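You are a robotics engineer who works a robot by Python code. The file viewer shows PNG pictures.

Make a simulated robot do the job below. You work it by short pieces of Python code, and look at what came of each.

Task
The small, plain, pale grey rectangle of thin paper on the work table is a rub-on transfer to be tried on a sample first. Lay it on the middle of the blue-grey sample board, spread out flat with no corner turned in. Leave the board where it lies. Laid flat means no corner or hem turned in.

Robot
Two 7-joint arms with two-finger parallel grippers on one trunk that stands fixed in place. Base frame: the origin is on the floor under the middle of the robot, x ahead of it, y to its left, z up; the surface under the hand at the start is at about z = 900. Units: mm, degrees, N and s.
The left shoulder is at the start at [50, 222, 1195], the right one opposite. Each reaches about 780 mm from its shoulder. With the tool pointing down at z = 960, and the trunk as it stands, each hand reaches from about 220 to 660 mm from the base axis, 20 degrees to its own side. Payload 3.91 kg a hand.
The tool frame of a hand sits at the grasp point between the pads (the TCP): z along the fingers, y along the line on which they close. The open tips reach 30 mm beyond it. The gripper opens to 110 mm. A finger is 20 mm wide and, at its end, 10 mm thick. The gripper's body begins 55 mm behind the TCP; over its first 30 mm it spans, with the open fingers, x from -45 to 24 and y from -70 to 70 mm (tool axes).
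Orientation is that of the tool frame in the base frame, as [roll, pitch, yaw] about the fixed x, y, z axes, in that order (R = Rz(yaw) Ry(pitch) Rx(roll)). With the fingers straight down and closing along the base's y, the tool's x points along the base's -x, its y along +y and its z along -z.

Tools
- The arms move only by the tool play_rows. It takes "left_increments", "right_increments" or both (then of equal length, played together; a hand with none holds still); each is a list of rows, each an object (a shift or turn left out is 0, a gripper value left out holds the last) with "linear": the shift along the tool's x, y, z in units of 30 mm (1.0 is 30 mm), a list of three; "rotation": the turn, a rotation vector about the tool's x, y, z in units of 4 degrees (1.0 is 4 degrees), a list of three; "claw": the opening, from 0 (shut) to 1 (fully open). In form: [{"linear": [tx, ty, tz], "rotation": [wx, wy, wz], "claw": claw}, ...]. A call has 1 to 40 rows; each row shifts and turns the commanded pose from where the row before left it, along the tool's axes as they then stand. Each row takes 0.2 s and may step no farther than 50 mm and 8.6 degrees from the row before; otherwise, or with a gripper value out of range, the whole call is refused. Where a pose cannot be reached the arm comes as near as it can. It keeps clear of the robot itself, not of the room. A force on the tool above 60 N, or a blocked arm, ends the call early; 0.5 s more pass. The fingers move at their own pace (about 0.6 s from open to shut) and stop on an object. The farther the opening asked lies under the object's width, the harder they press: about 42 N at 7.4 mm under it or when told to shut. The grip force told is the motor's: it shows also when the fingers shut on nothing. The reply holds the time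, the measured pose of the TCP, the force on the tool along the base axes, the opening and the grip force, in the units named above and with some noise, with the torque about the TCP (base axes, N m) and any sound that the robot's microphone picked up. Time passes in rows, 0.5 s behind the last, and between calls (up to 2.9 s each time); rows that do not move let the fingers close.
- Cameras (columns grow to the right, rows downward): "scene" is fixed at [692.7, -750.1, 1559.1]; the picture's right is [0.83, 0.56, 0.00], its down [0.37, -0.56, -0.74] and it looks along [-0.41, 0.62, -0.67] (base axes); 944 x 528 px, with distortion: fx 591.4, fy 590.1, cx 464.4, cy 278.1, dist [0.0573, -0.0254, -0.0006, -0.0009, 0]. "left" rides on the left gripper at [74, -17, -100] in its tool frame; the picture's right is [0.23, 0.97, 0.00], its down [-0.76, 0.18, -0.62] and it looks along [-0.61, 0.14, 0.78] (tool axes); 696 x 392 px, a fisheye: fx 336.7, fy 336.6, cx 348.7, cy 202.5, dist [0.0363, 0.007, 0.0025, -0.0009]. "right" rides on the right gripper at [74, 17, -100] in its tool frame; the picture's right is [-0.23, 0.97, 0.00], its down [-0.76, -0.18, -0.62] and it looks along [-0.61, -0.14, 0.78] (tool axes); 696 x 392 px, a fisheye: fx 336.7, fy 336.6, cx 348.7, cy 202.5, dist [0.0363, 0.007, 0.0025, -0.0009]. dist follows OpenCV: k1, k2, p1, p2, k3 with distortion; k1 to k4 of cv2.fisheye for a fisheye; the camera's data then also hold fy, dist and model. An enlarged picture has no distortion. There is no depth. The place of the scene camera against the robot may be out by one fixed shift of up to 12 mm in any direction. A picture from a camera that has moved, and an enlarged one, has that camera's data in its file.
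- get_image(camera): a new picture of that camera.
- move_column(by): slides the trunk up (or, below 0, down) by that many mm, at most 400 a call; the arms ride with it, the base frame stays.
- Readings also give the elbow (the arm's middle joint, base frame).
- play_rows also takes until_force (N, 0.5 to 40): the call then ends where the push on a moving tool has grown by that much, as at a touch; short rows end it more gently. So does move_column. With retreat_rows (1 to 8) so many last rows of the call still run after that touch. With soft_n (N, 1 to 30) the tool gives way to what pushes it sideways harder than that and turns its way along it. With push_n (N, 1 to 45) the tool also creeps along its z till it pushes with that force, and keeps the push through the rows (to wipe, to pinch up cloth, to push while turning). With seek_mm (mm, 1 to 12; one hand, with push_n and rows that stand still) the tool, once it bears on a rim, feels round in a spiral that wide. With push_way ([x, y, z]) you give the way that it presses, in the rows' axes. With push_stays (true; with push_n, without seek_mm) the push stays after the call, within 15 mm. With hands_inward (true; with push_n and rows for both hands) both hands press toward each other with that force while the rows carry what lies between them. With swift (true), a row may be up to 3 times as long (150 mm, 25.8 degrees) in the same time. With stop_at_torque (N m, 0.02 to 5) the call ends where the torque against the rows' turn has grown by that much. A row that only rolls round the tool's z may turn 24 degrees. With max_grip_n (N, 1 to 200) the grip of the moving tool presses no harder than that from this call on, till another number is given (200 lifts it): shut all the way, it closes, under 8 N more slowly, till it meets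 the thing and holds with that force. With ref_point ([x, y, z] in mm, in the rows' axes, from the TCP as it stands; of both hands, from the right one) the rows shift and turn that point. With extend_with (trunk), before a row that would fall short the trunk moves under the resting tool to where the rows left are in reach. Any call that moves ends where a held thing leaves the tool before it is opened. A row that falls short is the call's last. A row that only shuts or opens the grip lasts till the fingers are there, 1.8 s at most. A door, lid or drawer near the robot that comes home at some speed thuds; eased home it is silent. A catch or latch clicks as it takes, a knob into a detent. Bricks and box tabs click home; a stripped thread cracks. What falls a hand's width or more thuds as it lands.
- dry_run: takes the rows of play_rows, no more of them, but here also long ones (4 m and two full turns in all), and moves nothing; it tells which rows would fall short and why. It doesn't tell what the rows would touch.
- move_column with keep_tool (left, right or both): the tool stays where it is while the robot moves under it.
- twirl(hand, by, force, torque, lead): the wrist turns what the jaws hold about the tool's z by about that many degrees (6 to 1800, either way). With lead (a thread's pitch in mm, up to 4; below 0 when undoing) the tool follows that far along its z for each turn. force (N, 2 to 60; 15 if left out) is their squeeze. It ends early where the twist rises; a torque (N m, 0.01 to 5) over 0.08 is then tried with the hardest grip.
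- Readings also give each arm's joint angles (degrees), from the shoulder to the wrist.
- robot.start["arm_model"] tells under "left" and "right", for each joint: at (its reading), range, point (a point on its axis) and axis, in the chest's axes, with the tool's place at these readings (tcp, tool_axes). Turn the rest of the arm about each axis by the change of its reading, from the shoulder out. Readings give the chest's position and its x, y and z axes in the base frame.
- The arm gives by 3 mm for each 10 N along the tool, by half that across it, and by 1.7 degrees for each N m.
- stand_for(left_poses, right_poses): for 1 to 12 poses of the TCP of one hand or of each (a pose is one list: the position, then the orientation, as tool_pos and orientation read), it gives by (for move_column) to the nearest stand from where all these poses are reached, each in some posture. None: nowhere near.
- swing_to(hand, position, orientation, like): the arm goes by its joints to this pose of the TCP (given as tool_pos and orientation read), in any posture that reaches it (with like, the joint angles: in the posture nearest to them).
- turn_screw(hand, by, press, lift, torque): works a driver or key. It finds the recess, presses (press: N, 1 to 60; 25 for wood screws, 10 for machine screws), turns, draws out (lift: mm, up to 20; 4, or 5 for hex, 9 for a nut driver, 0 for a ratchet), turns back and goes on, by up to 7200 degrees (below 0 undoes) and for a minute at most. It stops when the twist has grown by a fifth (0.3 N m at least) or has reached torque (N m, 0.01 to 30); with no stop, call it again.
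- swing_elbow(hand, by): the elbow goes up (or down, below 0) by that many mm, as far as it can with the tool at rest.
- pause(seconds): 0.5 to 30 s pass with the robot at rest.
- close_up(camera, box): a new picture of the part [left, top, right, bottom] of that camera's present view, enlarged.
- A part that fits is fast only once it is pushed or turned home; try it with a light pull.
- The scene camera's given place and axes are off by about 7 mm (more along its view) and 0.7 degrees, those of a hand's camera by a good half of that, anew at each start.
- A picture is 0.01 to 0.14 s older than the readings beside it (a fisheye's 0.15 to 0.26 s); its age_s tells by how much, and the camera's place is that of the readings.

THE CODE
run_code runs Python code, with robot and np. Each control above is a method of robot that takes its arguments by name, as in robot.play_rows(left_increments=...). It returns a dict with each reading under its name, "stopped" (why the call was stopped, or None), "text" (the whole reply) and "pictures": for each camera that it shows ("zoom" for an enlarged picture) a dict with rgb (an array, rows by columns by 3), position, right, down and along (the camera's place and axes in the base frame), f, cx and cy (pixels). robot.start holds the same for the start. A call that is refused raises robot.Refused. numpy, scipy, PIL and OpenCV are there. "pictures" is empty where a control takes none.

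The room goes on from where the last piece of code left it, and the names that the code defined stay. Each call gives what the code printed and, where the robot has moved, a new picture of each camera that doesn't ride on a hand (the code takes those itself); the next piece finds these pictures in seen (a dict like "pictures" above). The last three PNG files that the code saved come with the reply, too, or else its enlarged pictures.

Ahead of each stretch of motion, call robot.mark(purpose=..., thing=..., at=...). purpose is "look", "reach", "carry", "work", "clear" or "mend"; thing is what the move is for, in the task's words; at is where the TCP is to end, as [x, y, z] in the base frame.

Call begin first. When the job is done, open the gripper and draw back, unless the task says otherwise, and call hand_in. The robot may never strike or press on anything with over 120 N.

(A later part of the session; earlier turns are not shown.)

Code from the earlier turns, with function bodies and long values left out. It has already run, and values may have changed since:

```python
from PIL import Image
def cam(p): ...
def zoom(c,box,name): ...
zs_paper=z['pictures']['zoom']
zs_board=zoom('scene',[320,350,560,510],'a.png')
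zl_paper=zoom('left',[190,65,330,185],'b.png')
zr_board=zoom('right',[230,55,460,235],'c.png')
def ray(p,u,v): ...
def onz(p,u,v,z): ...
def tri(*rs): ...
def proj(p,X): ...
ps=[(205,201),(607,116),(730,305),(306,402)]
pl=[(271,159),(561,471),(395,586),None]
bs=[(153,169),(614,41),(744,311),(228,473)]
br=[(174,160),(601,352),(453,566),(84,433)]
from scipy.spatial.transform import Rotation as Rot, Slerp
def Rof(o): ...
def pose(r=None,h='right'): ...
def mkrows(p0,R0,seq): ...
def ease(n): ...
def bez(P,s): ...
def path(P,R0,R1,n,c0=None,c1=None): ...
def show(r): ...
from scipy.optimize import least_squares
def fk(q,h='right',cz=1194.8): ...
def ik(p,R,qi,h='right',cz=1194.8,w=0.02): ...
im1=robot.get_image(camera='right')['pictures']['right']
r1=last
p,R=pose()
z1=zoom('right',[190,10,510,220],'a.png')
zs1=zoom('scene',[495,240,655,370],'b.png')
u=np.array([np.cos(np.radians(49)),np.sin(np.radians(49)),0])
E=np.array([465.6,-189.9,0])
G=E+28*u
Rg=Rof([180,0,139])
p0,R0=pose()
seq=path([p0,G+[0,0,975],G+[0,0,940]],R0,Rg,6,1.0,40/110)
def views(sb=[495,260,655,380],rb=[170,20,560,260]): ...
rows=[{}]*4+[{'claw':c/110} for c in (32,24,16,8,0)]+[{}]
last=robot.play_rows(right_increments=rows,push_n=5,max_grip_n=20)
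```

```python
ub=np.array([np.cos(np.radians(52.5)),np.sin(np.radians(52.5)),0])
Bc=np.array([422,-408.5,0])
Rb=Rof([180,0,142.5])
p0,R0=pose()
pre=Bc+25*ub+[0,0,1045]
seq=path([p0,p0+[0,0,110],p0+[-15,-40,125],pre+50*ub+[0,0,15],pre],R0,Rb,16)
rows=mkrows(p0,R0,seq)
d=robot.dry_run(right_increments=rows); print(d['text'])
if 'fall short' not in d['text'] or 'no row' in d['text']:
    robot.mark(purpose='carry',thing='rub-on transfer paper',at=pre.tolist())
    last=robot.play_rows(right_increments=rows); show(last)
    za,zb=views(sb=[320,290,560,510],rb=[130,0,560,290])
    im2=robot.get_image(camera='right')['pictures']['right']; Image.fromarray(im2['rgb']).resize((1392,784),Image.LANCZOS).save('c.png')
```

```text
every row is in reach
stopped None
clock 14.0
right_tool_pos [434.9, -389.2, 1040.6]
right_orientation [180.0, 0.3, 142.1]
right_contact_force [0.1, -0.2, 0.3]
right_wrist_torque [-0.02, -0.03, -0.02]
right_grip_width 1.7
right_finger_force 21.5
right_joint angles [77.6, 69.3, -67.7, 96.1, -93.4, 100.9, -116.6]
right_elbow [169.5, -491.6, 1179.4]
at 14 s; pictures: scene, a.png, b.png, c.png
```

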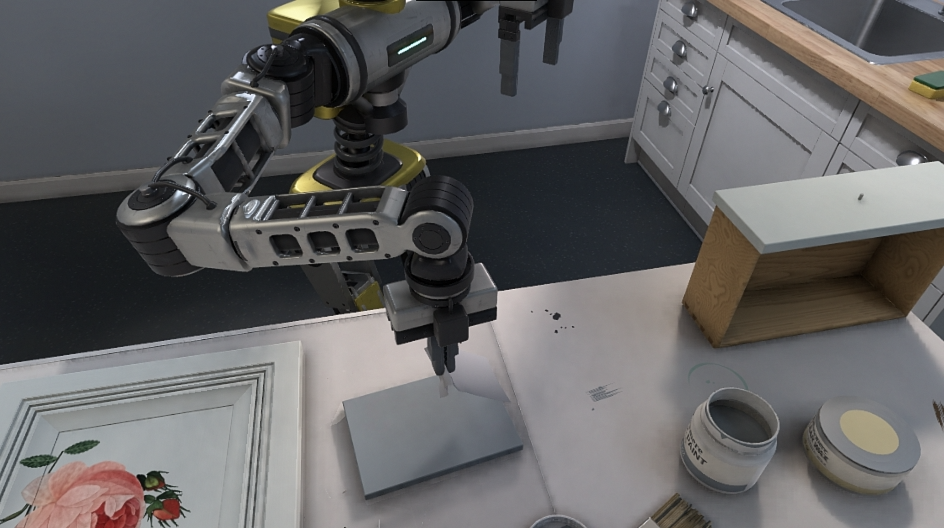

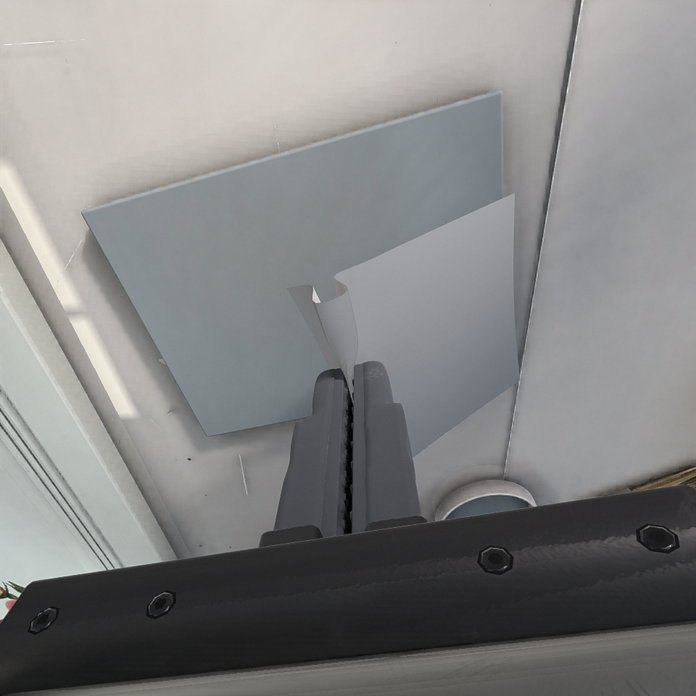

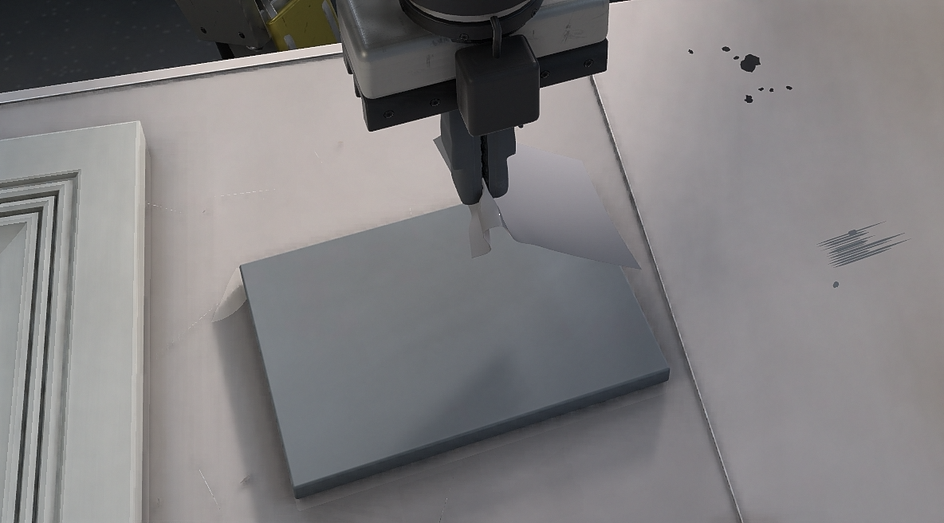

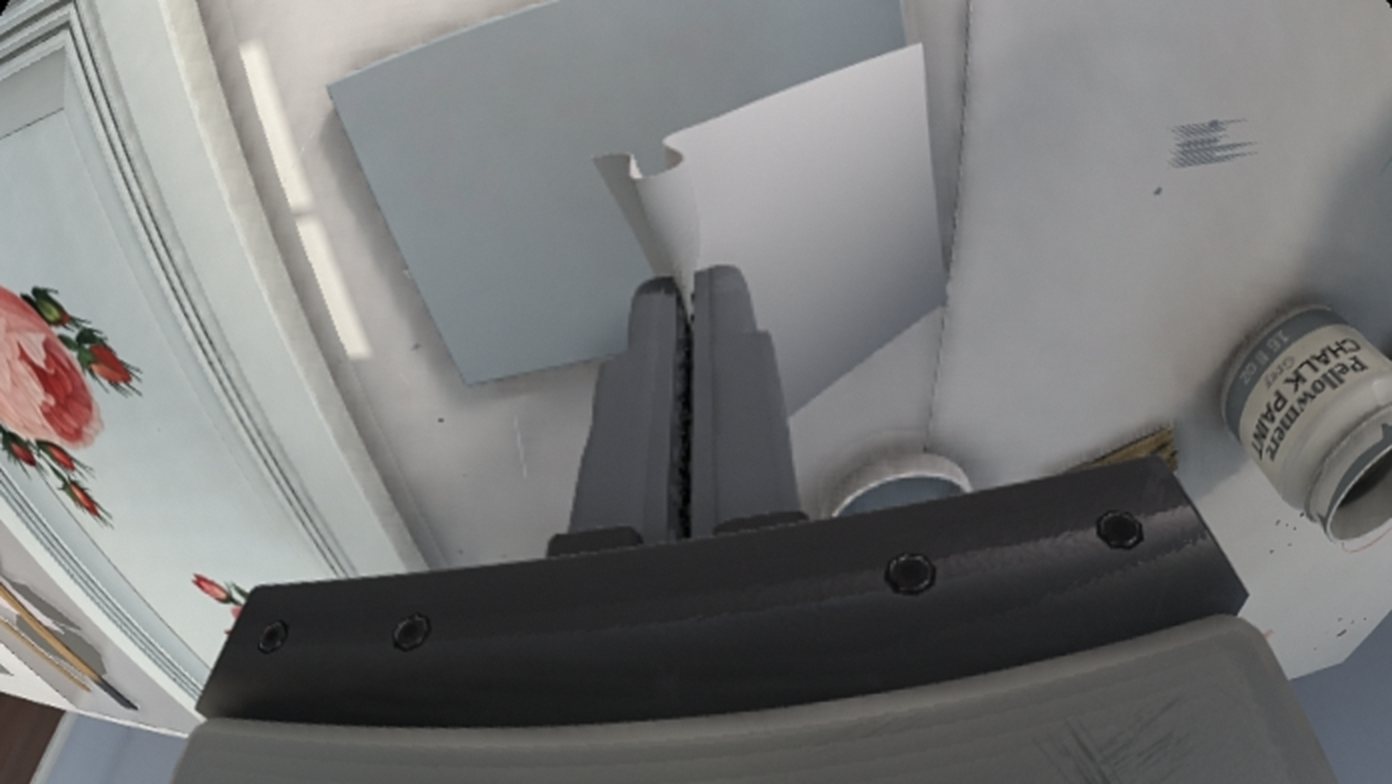

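```python
z2=za
def corr(p,dv=4/611):
    q=dict(p); q['cy']=p['cy']+dv*p['f']; return q
for z_ in (910,912,915):
    c=[onz(corr(z2),*uv,z_) for uv in [(82,214),(502,94),(207,436)]]
    print(z_,c,(c[1]+c[2])/2,np.linalg.norm(c[1]-c[0]),np.linalg.norm(c[2]-c[0]),np.degrees(np.arctan2(*(c[1]-c[0])[1::-1])),np.degrees(np.arctan2(*(c[2]-c[0])[1::-1])))
for a,b in [((82,214),br[0]),((502,94),br[1]),((207,436),br[3])]:
    print(tri(ray(corr(z2),*a),ray(corr(zr_board),*b)))
# thickness from scene
for top,bot in [((228,473),(230,490)),((744,311),(743,326))]:
    X=onz(zs_board,*top,913); print([ (dz,proj(zs_board,X-[0,0,dz])) for dz in (10,12)],bot)
t=zoom('scene',[415,335,515,410],'a.png')
```

```text
910 [array([ 307.8, -444.3,  910. ]), array([ 430.8, -287. ,  910. ]), array([ 416.6, -528.8,  910. ])] [ 423.7 -407.9  910. ] 199.63547228289542 137.73921586492273 51.98643565300023 -37.844251019691285
912 [array([ 308.5, -443.3,  912. ]), array([ 430.4, -287.4,  912. ]), array([ 416.3, -527.1,  912. ])] [ 423.4 -407.3  912. ] 197.9115044738894 136.54975804225498 51.98643565300021 -37.84425101969126
915 [array([ 309.5, -441.9,  915. ]), array([ 429.8, -288. ,  915. ]), array([ 415.9, -524.6,  915. ])] [ 422.9 -406.3  915. ] 195.32555276038042 134.76557130825344 51.98643565300022 -37.84425101969129
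(array([ 307.7, -444.2,  909.8]), [0.2, 0.2])
(array([ 431.4, -286.6,  906.3]), [0.3, 0.3])
(array([ 416.8, -529.6,  909.3]), [0.2, 0.2])
[(10, array([231.1, 487. ])), (12, array([231.8, 489.7]))] (230, 490)
[(10, array([742.3, 325.5])), (12, array([742. , 328.4]))] (743, 326)
a.png 6.99 times; it has an f, cx and cy of its own {'position': array([ 692.7, -750.1, 1559.1]), 'right': array([0.8, 0.6, 0. ]), 'down': array([ 0.4, -0.6, -0.7]), 'along': array([-0.4,  0.6, -0.7]), 'f': 4132.3, 'cx': 467.5, 'cy': -398.3, 'age_s': 0.076} (523, 944, 3)
at 14 s; pictures: a.png
```

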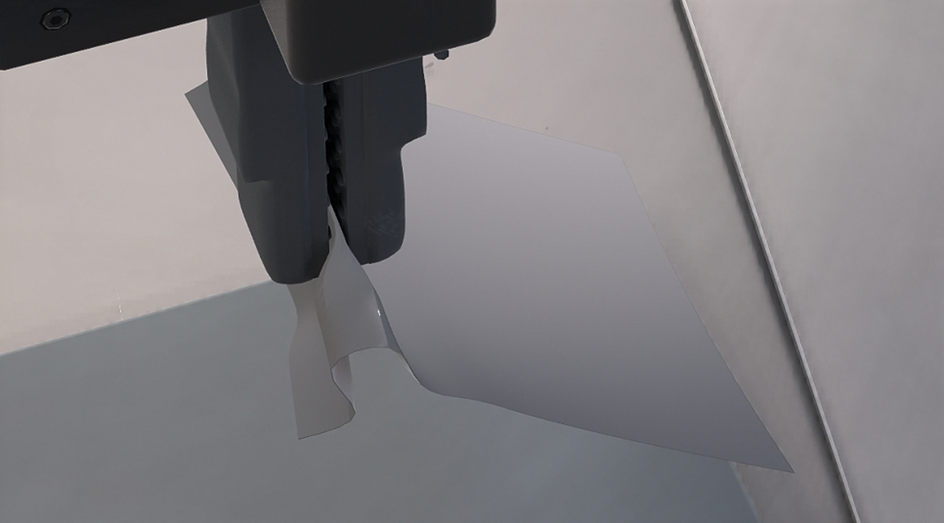

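```python
ub=np.array([np.cos(np.radians(52.1)),np.sin(np.radians(52.1)),0])
Bc=np.array([423.6,-407.8,0]); Rb=Rof([180,0,142.5])
Pl=Bc-35.5*ub
p0,R0=pose()
mid=Pl-5*ub+[0,0,955]
robot.mark(purpose='carry',thing='rub-on transfer paper',at=[Pl[0],Pl[1],941])
last=robot.play_rows(right_increments=mkrows(p0,R0,path([p0,Pl+20*ub+[0,0,985],mid],R0,Rb,10))); show(last)
za,zb=views(sb=[370,370,490,460])
```

```text
stopped None
clock 16.5
right_tool_pos [398.0, -440.5, 955.4]
right_orientation [179.8, -0.3, 142.6]
right_contact_force [-0.1, 0.6, 0.5]
right_wrist_torque [0.01, 0.0, -0.04]
right_grip_width 1.7
right_finger_force 21.5
right_joint angles [65.7, 79.3, -71.5, 97.9, -94.7, 85.3, -124.6]
right_elbow [118.2, -510.0, 1171.6]
at 17 s; pictures: scene, a.png, b.png
```

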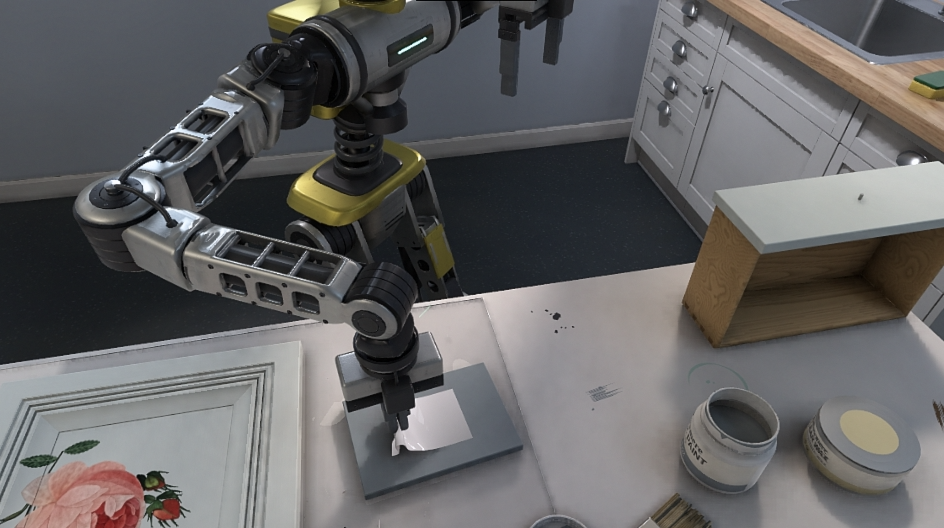

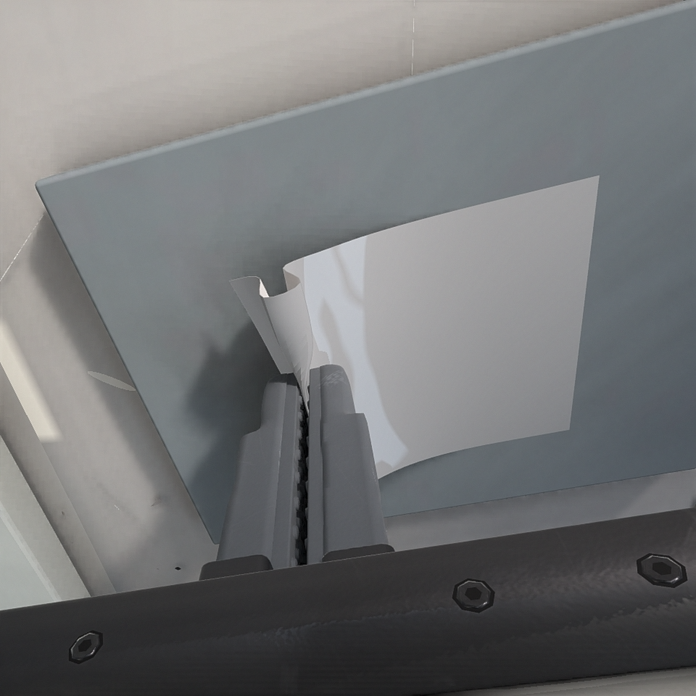

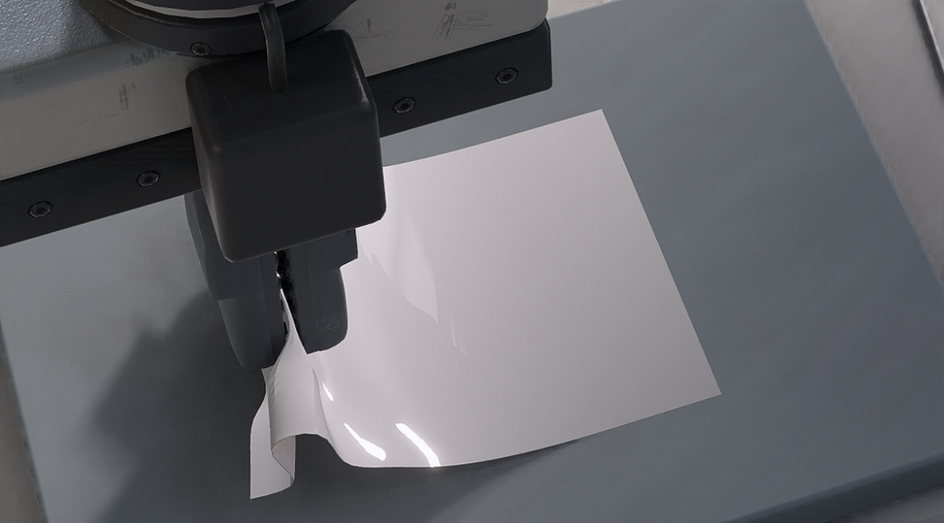

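```python
for uv in [(599,176),(570,430)]:
    X=onz(corr(za),*uv,911)-Bc; print(X@ub,X@np.array([-ub[1],ub[0],0]))
p0,R0=pose()
tg=Pl+[0,0,942]
seq=[(p0+(tg-p0)*s,Rb,None) for s in (0.25,0.5,0.7,0.87,1.0)]+[(tg-[0,0,1.5*k],Rb,None) for k in range(1,6)]
last=robot.play_rows(right_increments=mkrows(p0,R0,seq),until_force=2.5); show(last)
za,zb=views(sb=[370,370,490,460])
```

```text
44.02952560967841 39.05602616827358
44.89560905769756 -41.5270826475102
stopped stopped in row 7 (right hand): the force on the tool changed by as much as was asked; the commanded pose now lies on the row's line, as far along as the tool got
clock 18.5
right_tool_pos [403.6, -434.9, 943.8]
right_orientation [179.9, 0.3, 142.7]
right_contact_force [0.4, 0.4, 0.9]
right_wrist_torque [-0.02, 0.03, 0.0]
right_grip_width 1.7
right_finger_force 21.5
right_joint angles [64.6, 78.0, -72.1, 97.4, -96.1, 83.6, -123.7]
right_elbow [125.8, -510.3, 1166.3]
at 18 s; pictures: scene, a.png, b.png
```

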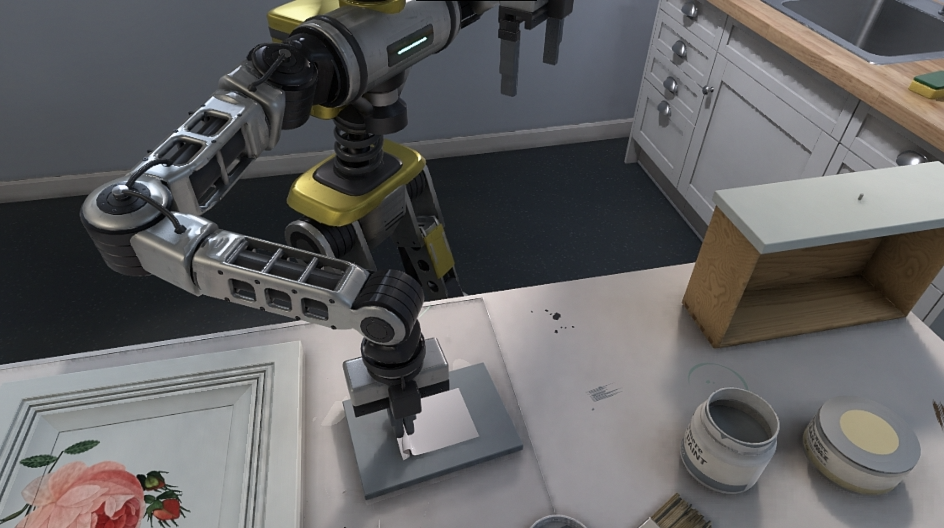

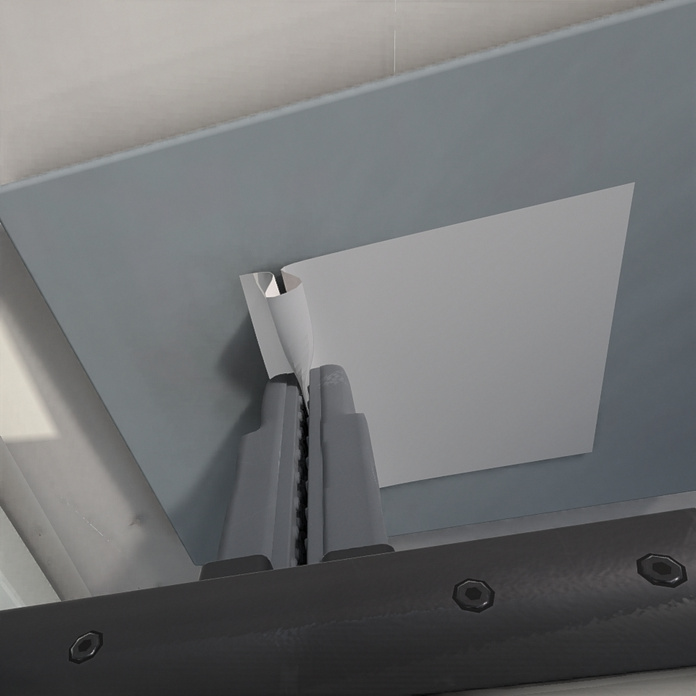

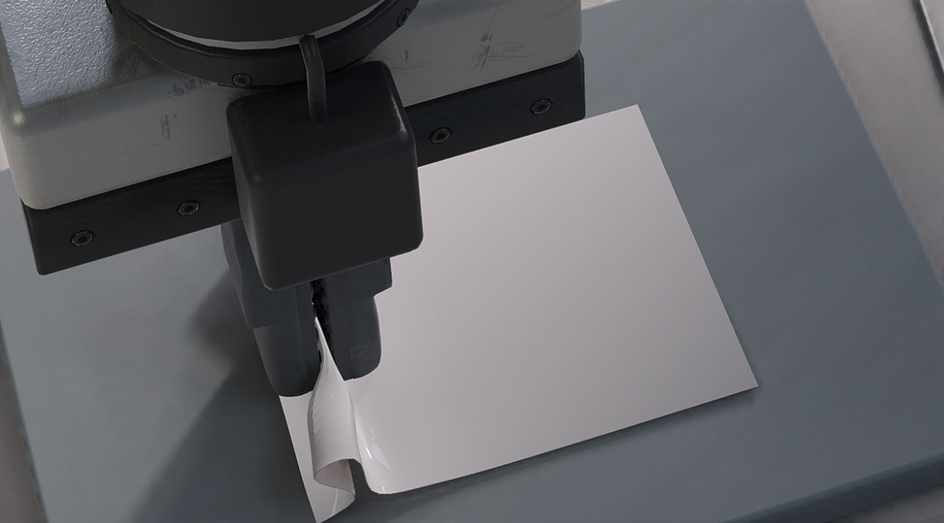

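```python
p0,R0=pose()
robot.mark(purpose='work',thing='rub-on transfer paper',at=p0.tolist())
rows=[{}]*2+[{'claw':c/110} for c in (8,16,24,32,40)]+[{}]
last=robot.play_rows(right_increments=rows,push_n=2.5); show(last)
za,zb=views(sb=[360,370,500,470])
```

```text
stopped None
clock 25.2
right_tool_pos [403.0, -435.2, 943.2]
right_orientation [-179.8, 0.1, 142.6]
right_contact_force [0.1, -1.0, 2.4]
right_wrist_torque [0.03, -0.03, 0.0]
right_grip_width 39.9
right_finger_force 0.0
right_joint angles [64.6, 77.7, -72.0, 97.3, -96.3, 83.8, -123.5]
right_elbow [124.4, -510.1, 1166.2]
at 25 s; pictures: scene, a.png, b.png
```

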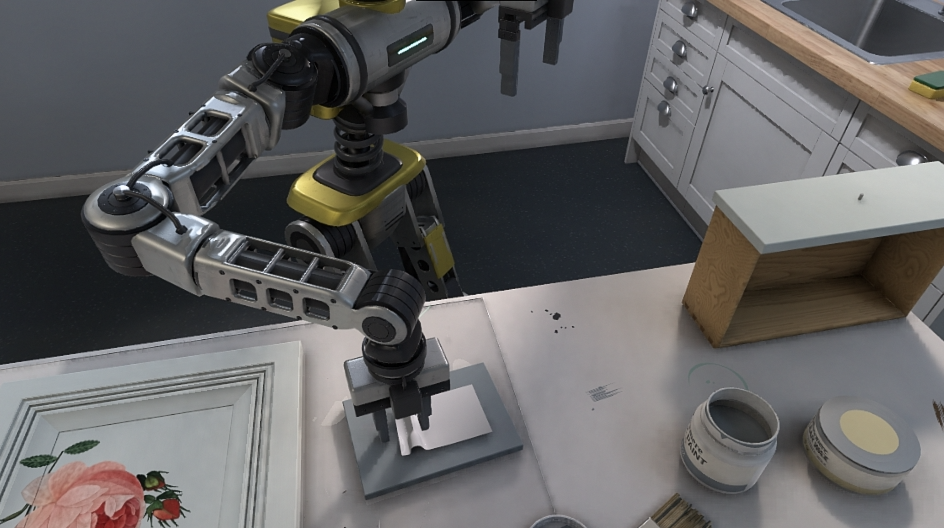

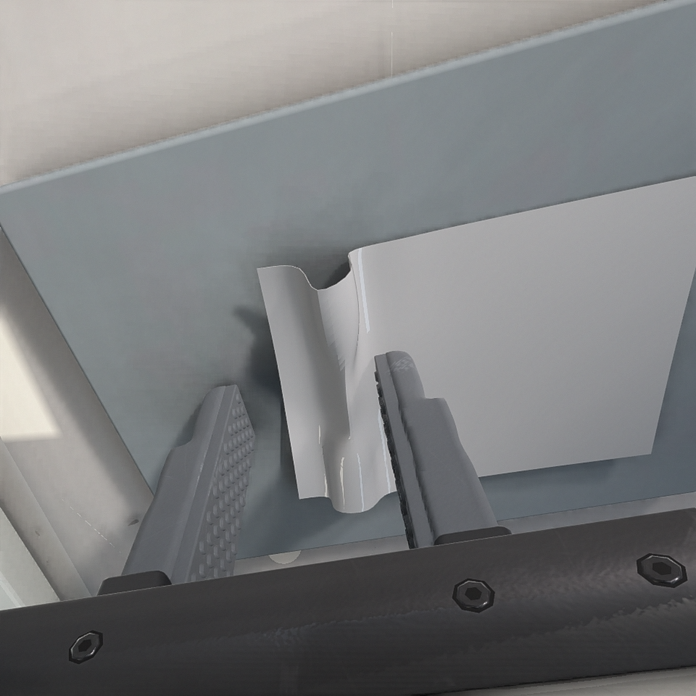

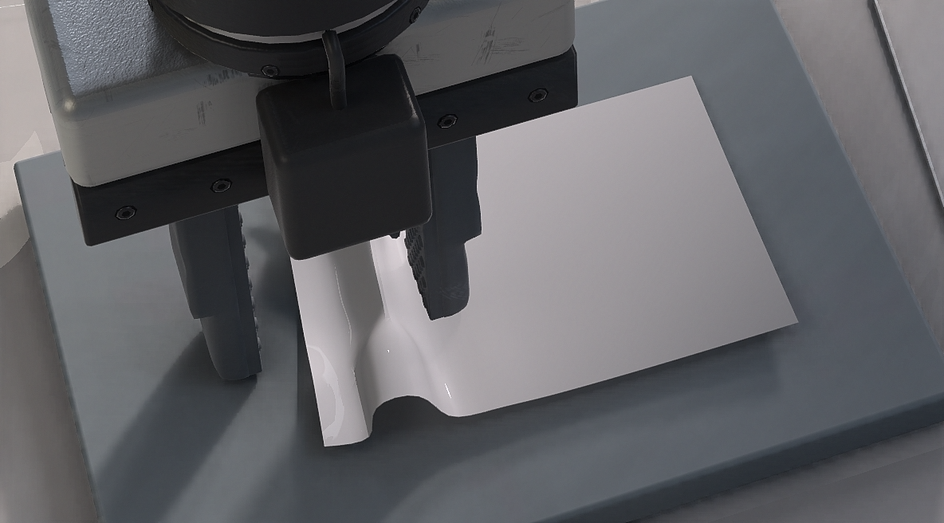

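```python
z3=zoom('right',[300,80,410,200],'a.png')
zs3=zoom('scene',[380,400,450,465],'b.png')
zl3=zoom('left',[25,0,170,135],'c.png')
```

```text
a.png 5.51 times; it has an f, cx and cy of its own {'position': array([ 356.7, -377.4, 1042.3]), 'right': array([ 0.8,  0.6, -0. ]), 'down': array([ 0.5, -0.6,  0.6]), 'along': array([ 0.4, -0.5, -0.8]), 'f': 1854.5, 'cx': 310.6, 'cy': 709.9, 'age_s': 0.166} (696, 696, 3)
b.png 8.09 times; it has an f, cx and cy of its own {'position': array([ 692.7, -750.1, 1559.1]), 'right': array([0.8, 0.6, 0. ]), 'down': array([ 0.4, -0.6, -0.7]), 'along': array([-0.4,  0.6, -0.7]), 'f': 4787.1, 'cx': 869.9, 'cy': -985.7, 'age_s': 0.1} (523, 944, 3)
c.png 2.10 times; it has an f, cx and cy of its own {'position': array([ 266.2,  -48. , 1339.3]), 'right': array([-0.2,  1. , -0. ]), 'down': array([0.8, 0.2, 0.6]), 'along': array([ 0.6,  0.1, -0.8]), 'f': 706.5, 'cx': 1110.6, 'cy': 773.8, 'age_s': 0.214} (696, 696, 3)
at 25 s; pictures: a.png, b.png, c.png
```

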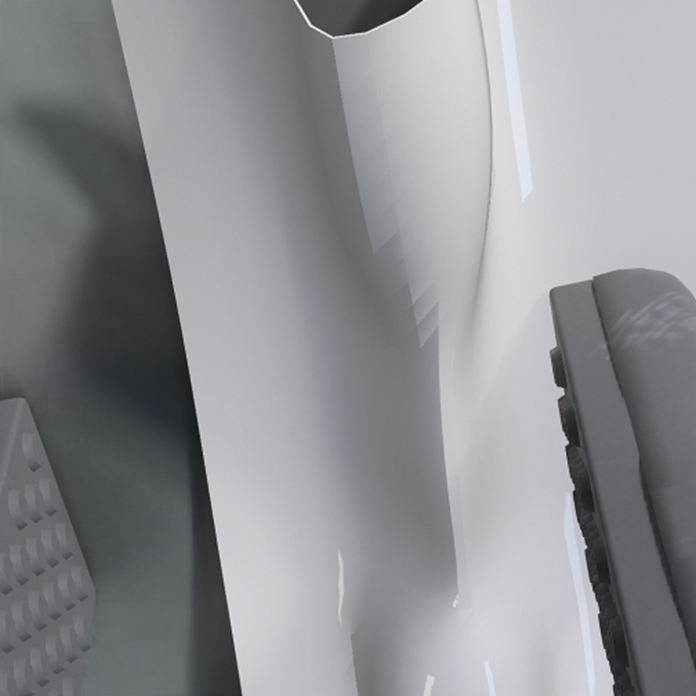

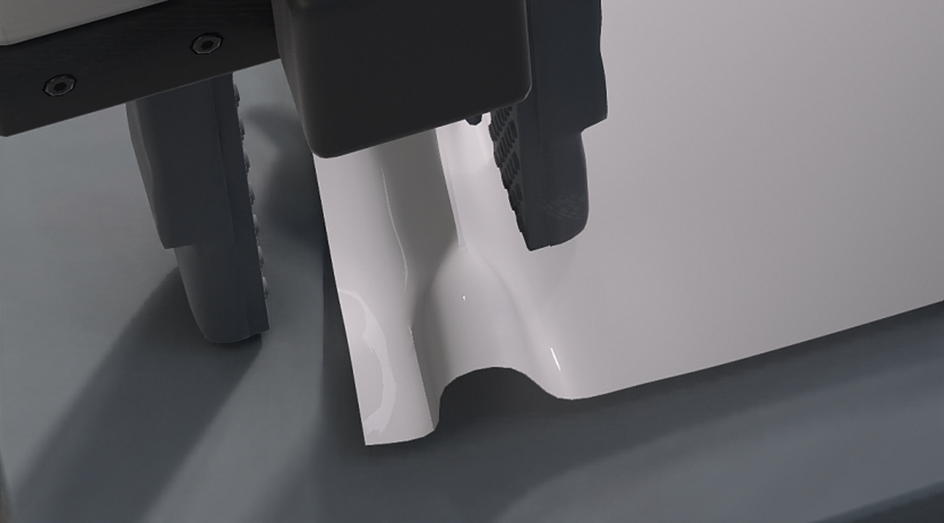

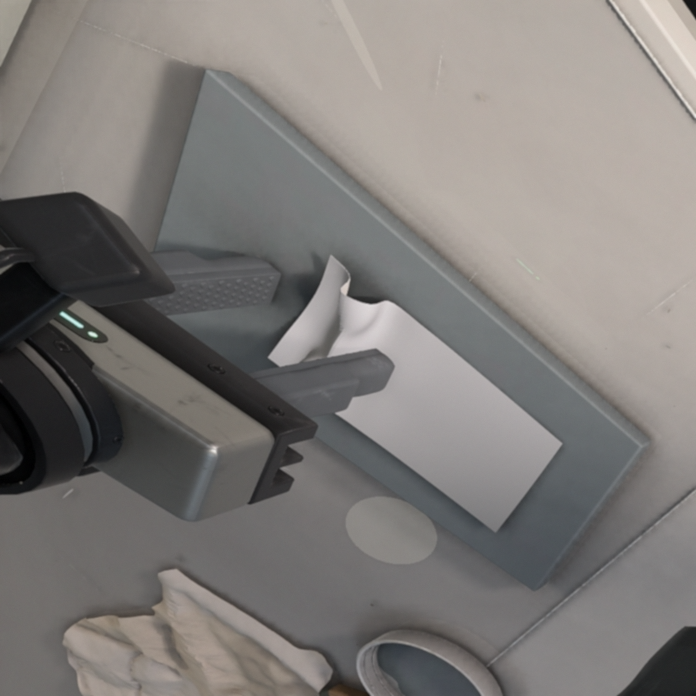

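```python
z4=za; zs4=zb
# small bundle adjustment: scene cam (6), right cam mount (6), left cam (6), paper(x,y,a,L,W), board(x,y,a,L,W)
def adj(p,d):
    q=dict(p); M=np.array([p['right'],p['down'],p['along']]).T
    M2=M@Rot.from_rotvec(np.radians(d[3:])).as_matrix()
    q['position']=np.array(p['position'])+M@d[:3]; q['right'],q['down'],q['along']=M2.T; return q
def rect(x,y,a,L,W,z):
    u_=np.array([np.cos(np.radians(a)),np.sin(np.radians(a)),0]);v_=np.array([-u_[1],u_[0],0]);c=np.array([x,y,z])
    return [c-u_*L/2+v_*W/2,c+u_*L/2+v_*W/2,c+u_*L/2-v_*W/2,c-u_*L/2-v_*W/2]
p1,R1=pose(r1); p4,R4=pose()
def res(x):
    S,Rr,Ll=x[:6],x[6:12],x[12:18]; P=rect(*x[18:23],899.8); B=rect(*x[23:28],913.7); r=[]
    def add(p,d,X,uv,w=1):
        if uv is None: return
        q=adj(p,d); r.extend(w*(proj(q,X)-uv)/p['f']*np.linalg.norm(X-q['position'])/0.6)
    for i in range(4):
        add(zs_paper,S,P[i],ps[i]); add(zl_paper,Ll,P[i],pl[i]); add(zs_board,S,B[i],bs[i]); add(zr_board,Rr,B[i],br[i],.5)
        add(z1,Rr,P[i],[(232,254),(662,156),None,(302,465)][i]); add(z2,Rr,B[i],[(82,214),(502,94),None,(207,436)][i])
        add(zl3,Ll,B[i],[(207,69),(642,446),(539,590),None][i],.5)
    for X,uv in [([10,55,30],(580,369)),([-10,55,30],(580,445)),([10,-55,30],(116,466)),([-10,-55,30],(147,527))]: add(z1,Rr,p1+R1.apply(X),uv,.5)
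    add(zs1,S,p1+R1.apply([-10,-55,30]),(279,266),.5); add(zs1,S,p1+R1.apply([-10,55,30]),(571,202),.5)
    r.extend(S[:3]/7);r.extend(S[3:]/.7);r.extend(Rr[:3]/3);r.extend(Rr[3:]/.4);r.extend(Ll[:3]/3);r.extend(Ll[3:]/.4)
    return np.array(r)
s=least_squares(res,np.r_[np.zeros(18),508,-141,49,130,80,423,-408,52,200,140]); X_=s.x
print(X_[:6],X_[6:12],X_[12:18],X_[18:23],X_[23:],np.sqrt(np.mean(s.fun**2)))
aS=lambda p:adj(p,X_[:6]); aR=lambda p:adj(p,X_[6:12]); aL=lambda p:adj(p,X_[12:18])
Bc=np.array([X_[23],X_[24],913.7]); ub=np.array([np.cos(np.radians(X_[25])),np.sin(np.radians(X_[25])),0]); vb=np.array([-ub[1],ub[0],0])
def loc(X): d=X-Bc; return np.array([d@ub,d@vb,d[2]])
def T(*a):
    X,e=tri(*[ray(p,*uv) for p,uv in a]); return loc(X),e
print('tcp',loc(p4))
print('near short corner',T((aR(z4),(257,268)),(aL(zl3),(331,255))))
print('far short corner',T((aR(z4),(299,498)),(aL(zl3),(268,357)),(aS(zs3),(366,444))))
print('far long corner',T((aR(z4),(652,455)),(aL(zl3),(497,533)),(aS(zs4),(798,322))))
print('near long corner',T((aL(zl3),(563,444)),(aS(zs4),(692,75))))
print('apex far end',T((aR(z3),(457,601)),(aS(zs3),(459,243))))
print('loop far top',T((aR(z4),(345,512)),(aS(zs3),(490,367))))
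print('loop near top',T((aR(z4),(322,290)),(aL(zl3),(347,294))))
print('far foot flap',T((aR(z4),(322,497)),(aS(zs3),(425,437))))
```

```text
[ 2.6 -3.2 -2.6 -0.5  0.7  0.4] [-0.8 -0.3 -2.  -0.   0.3 -0.2] [ 3.1  1.3 -3.2 -0.2 -0.6 -0.1] [ 509.6 -141.7   49.   129.4   79.6] [ 423.8 -406.9   52.4  198.6  137.4] 0.7728138230415941
tcp [-35.1  -0.8  29.5]
near short corner (array([-38.3,  40.6,   9. ]), [0.1, 0.1])
far short corner (array([-46.7, -37.3,   6.2]), [0.5, 0.5, 0.1])
far long corner (array([ 68.7, -43.2,   6.1]), [0.5, 0.8, 0.6])
near long corner (array([70.6, 36.7,  2.3]), [0.2, 0.2])
apex far end (array([-24.8, -11.8,  11.5]), [0.0, 0.0])
loop far top (array([-29. , -37. ,  16.7]), [2.1, 2.1])
loop near top (array([-23.7,  34.9,  17.5]), [0.0, 0.0])
far foot flap (array([-38.5, -38.7,   5.6]), [0.4, 0.4])
at 25 s; pictures: none, as the robot has not moved
```

```python
def W(u_,v_,h): return Bc+u_*ub+v_*vb+np.array([0,0,30+h])
p0,R0=pose()
tg=W(5,-0.8,4)
seq=path([p0,p0+[0,0,38],p0+[0,0,38],tg+[0,0,30],tg+[0,0,26],tg],R0,Rb,11)
cl=[40,40,40,40,33,24,16,13,13,13,13]
seq=[(a,b,c/110) for (a,b,_),c in zip(seq,cl)]
for a,b,c in seq: print(loc(a)-[0,0,30],round(c*110))
robot.mark(purpose='reach',thing='ridge in the rub-on transfer paper',at=W(5,-0.8,0).tolist())
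last=robot.play_rows(right_increments=mkrows(p0,R0,seq))
last=robot.play_rows(right_increments=[{'linear':[0,0,1.5/30]}]*6,until_force=2.5); show(last); print(loc(pose()[0]))
za,zb=views(sb=[360,370,500,470])
zl=robot.close_up(camera='left',box=[45,15,150,120])['pictures']['zoom']; Image.fromarray(zl['rgb']).save('c.png')
```

```text
[-35.1  -0.8   3.2] 40
[-34.9  -0.8  12.4] 40
[-33.5  -0.8  22.6] 40
[-28.9  -0.8  30.1] 40
[-20.3  -0.8  33.1] 33
[-9.8 -0.8 32. ] 24
[-1.1 -0.8 27.7] 16
[ 3.4 -0.8 20.9] 13
[ 4.8 -0.8 13. ] 13
[ 5.  -0.8  6.5] 13
[ 5.  -0.8  4. ] 13
stopped stopped in row 5 (right hand): the force on the tool changed by as much as was asked; the commanded pose now lies on the row's line, as far along as the tool got
clock 29.3
right_tool_pos [428.1, -402.5, 943.2]
right_orientation [179.6, -0.2, 142.6]
right_contact_force [-0.3, 0.2, -0.2]
right_wrist_torque [-0.01, -0.01, 0.04]
right_grip_width 12.9
right_finger_force 0.0
right_joint angles [65.2, 71.3, -70.8, 95.4, -97.8, 86.1, -119.7]
right_elbow [153.1, -494.9, 1154.3]
[ 6.2 -0.7 29.5]
at 29 s; pictures: scene, a.png, b.png, c.png
```

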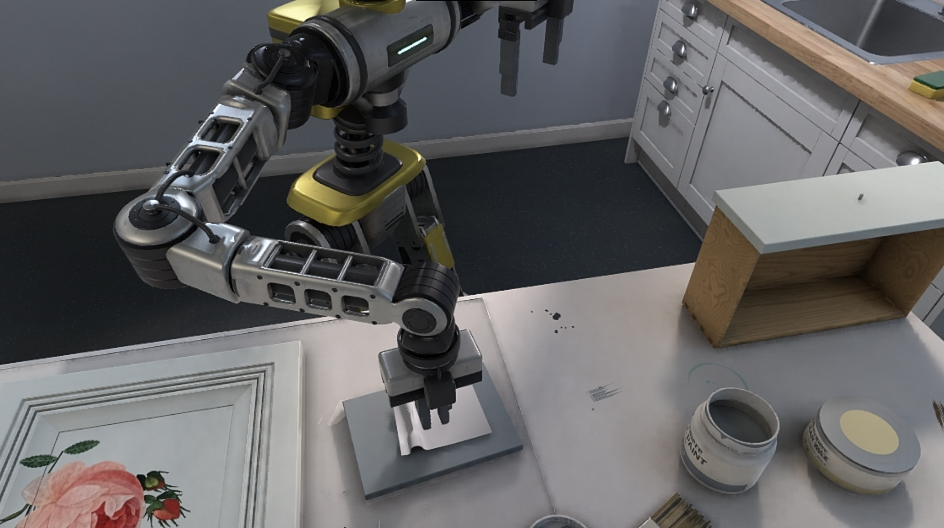

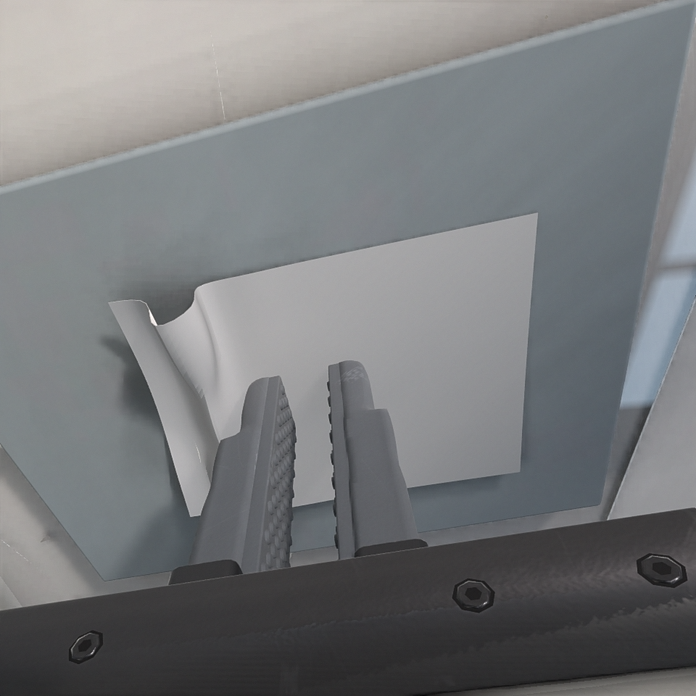

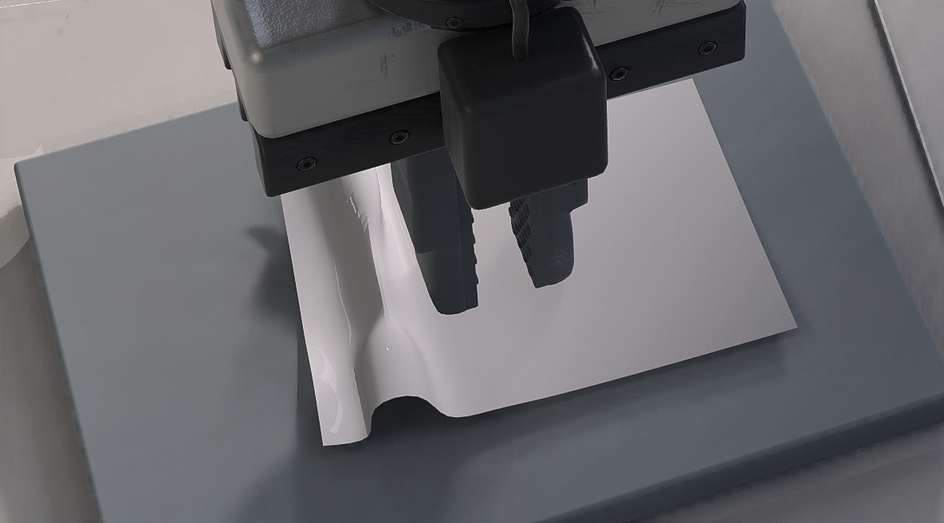

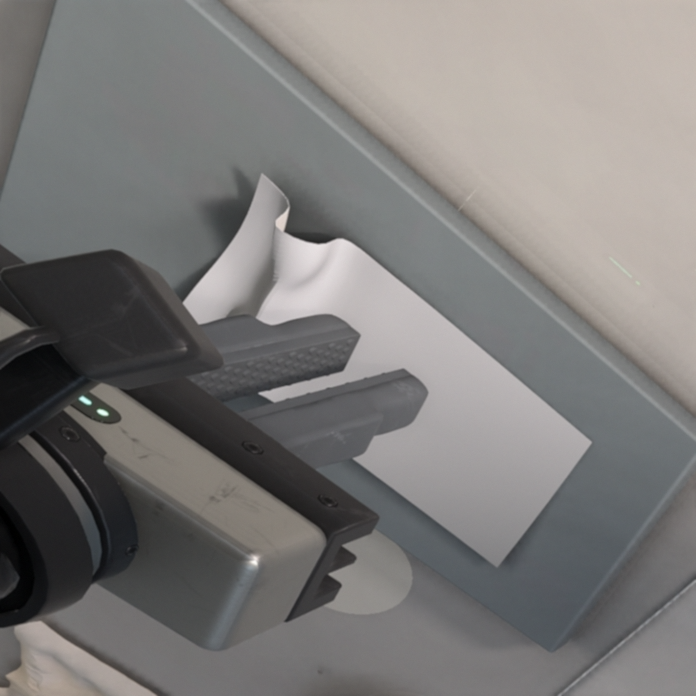

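```python
p0,R0=pose()
Rt=Rof([180.6,0,142.5])
seq=[(p0,Rt,None),(p0,Rt,None),(p0,Rt,None)]
n=13
for k in range(1,n+1):
    op=13+52*k/n
    seq.append((p0-ub*(26+4)*k/n,Rt,op/110))
robot.mark(purpose='work',thing='smooth the rub-on transfer paper flat',at=seq[-1][0].tolist())
last=robot.play_rows(right_increments=mkrows(p0,R0,seq),push_n=7); show(last); print(loc(pose()[0]))
def views3():
    global za,zb,zl
    za,zb=views(sb=[360,370,500,470])
    zl=robot.close_up(camera='left',box=[45,15,150,120])['pictures']['zoom']; Image.fromarray(zl['rgb']).save('c.png')
views3()
```

```text
stopped None
clock 32.8
right_tool_pos [410.5, -425.3, 942.7]
right_orientation [-179.3, 0.2, 142.7]
right_contact_force [1.2, 1.1, 5.3]
right_wrist_torque [0.12, -0.12, -0.04]
right_grip_width 65.0
right_finger_force 0.1
right_joint angles [64.0, 75.6, -70.7, 96.8, -97.4, 85.3, -122.2]
right_elbow [135.2, -505.8, 1164.0]
[-22.7  -0.7  29. ]
at 33 s; pictures: scene, a.png, b.png, c.png
```

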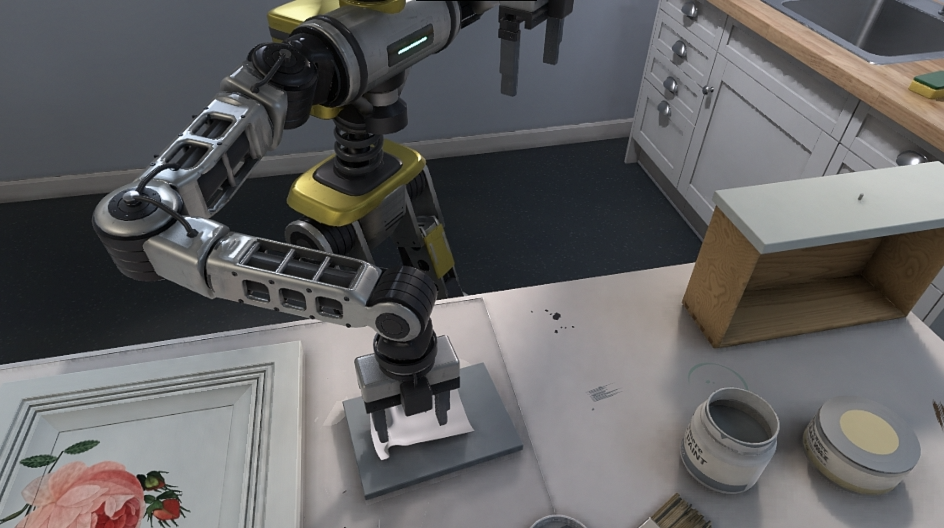

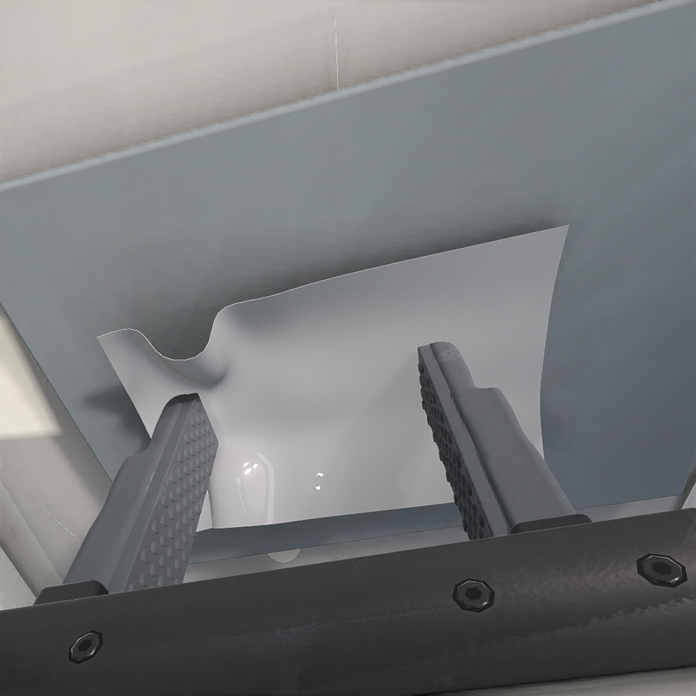

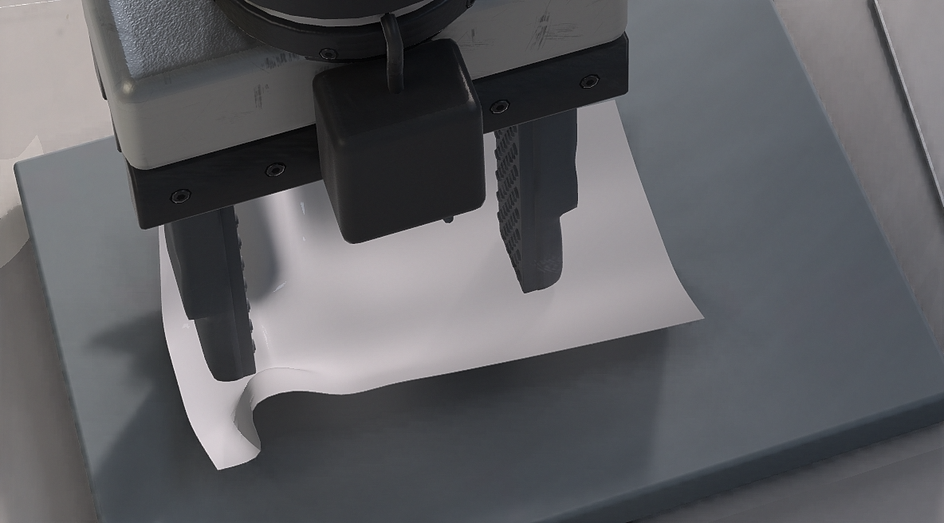

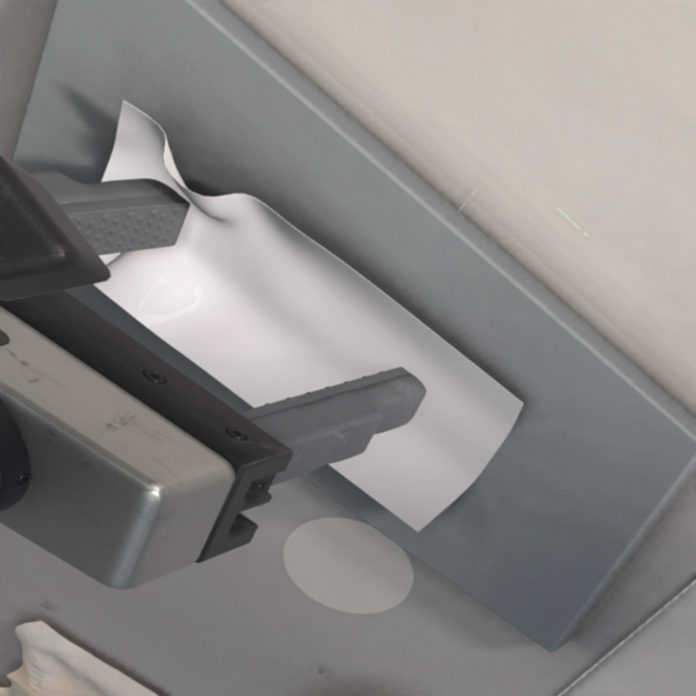

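```python
print('near short',T((aR(za),(97,336)),(aL(zl),(124,100))))
print('near long',T((aR(za),(569,225)),(aL(zl),(523,405))))
print('far long',T((aS(zb),(704,319)),(aL(zl),(420,531))))
print('near loop',T((aR(za),(180,360)),(aL(zl),(180,183))))
p0,R0=pose()
seq=[];n=6
for k in range(1,n+1):
    seq.append((p0+ub*10.5*k/n,R0,(65+21*k/n)/110))
robot.mark(purpose='work',thing='smooth the rub-on transfer paper flat',at=seq[-1][0].tolist())
last=robot.play_rows(right_increments=mkrows(p0,R0,seq),push_n=7); show(last); print(loc(pose()[0]))
views3()
```

```text
near short (array([-64.3,  40.7,  25.2]), [0.6, 0.6])
near long (array([47.5, 33.7,  4.7]), [1.9, 1.9])
far long (array([ 45.3, -41.1,  16.7]), [0.4, 0.4])
near loop (array([-45.8,  31.7,  28.3]), [1.6, 1.6])
stopped None
clock 34.3
right_tool_pos [415.2, -418.6, 943.6]
right_orientation [-179.6, 0.3, 142.6]
right_contact_force [-1.0, -1.2, 6.2]
right_wrist_torque [0.24, -0.16, 0.0]
right_grip_width 85.9
right_finger_force 0.0
right_joint angles [64.2, 74.2, -70.5, 96.4, -97.7, 85.6, -121.2]
right_elbow [143.1, -504.2, 1161.3]
[-14.5  -0.3  29.9]
at 34 s; pictures: scene, a.png, b.png, c.png
```

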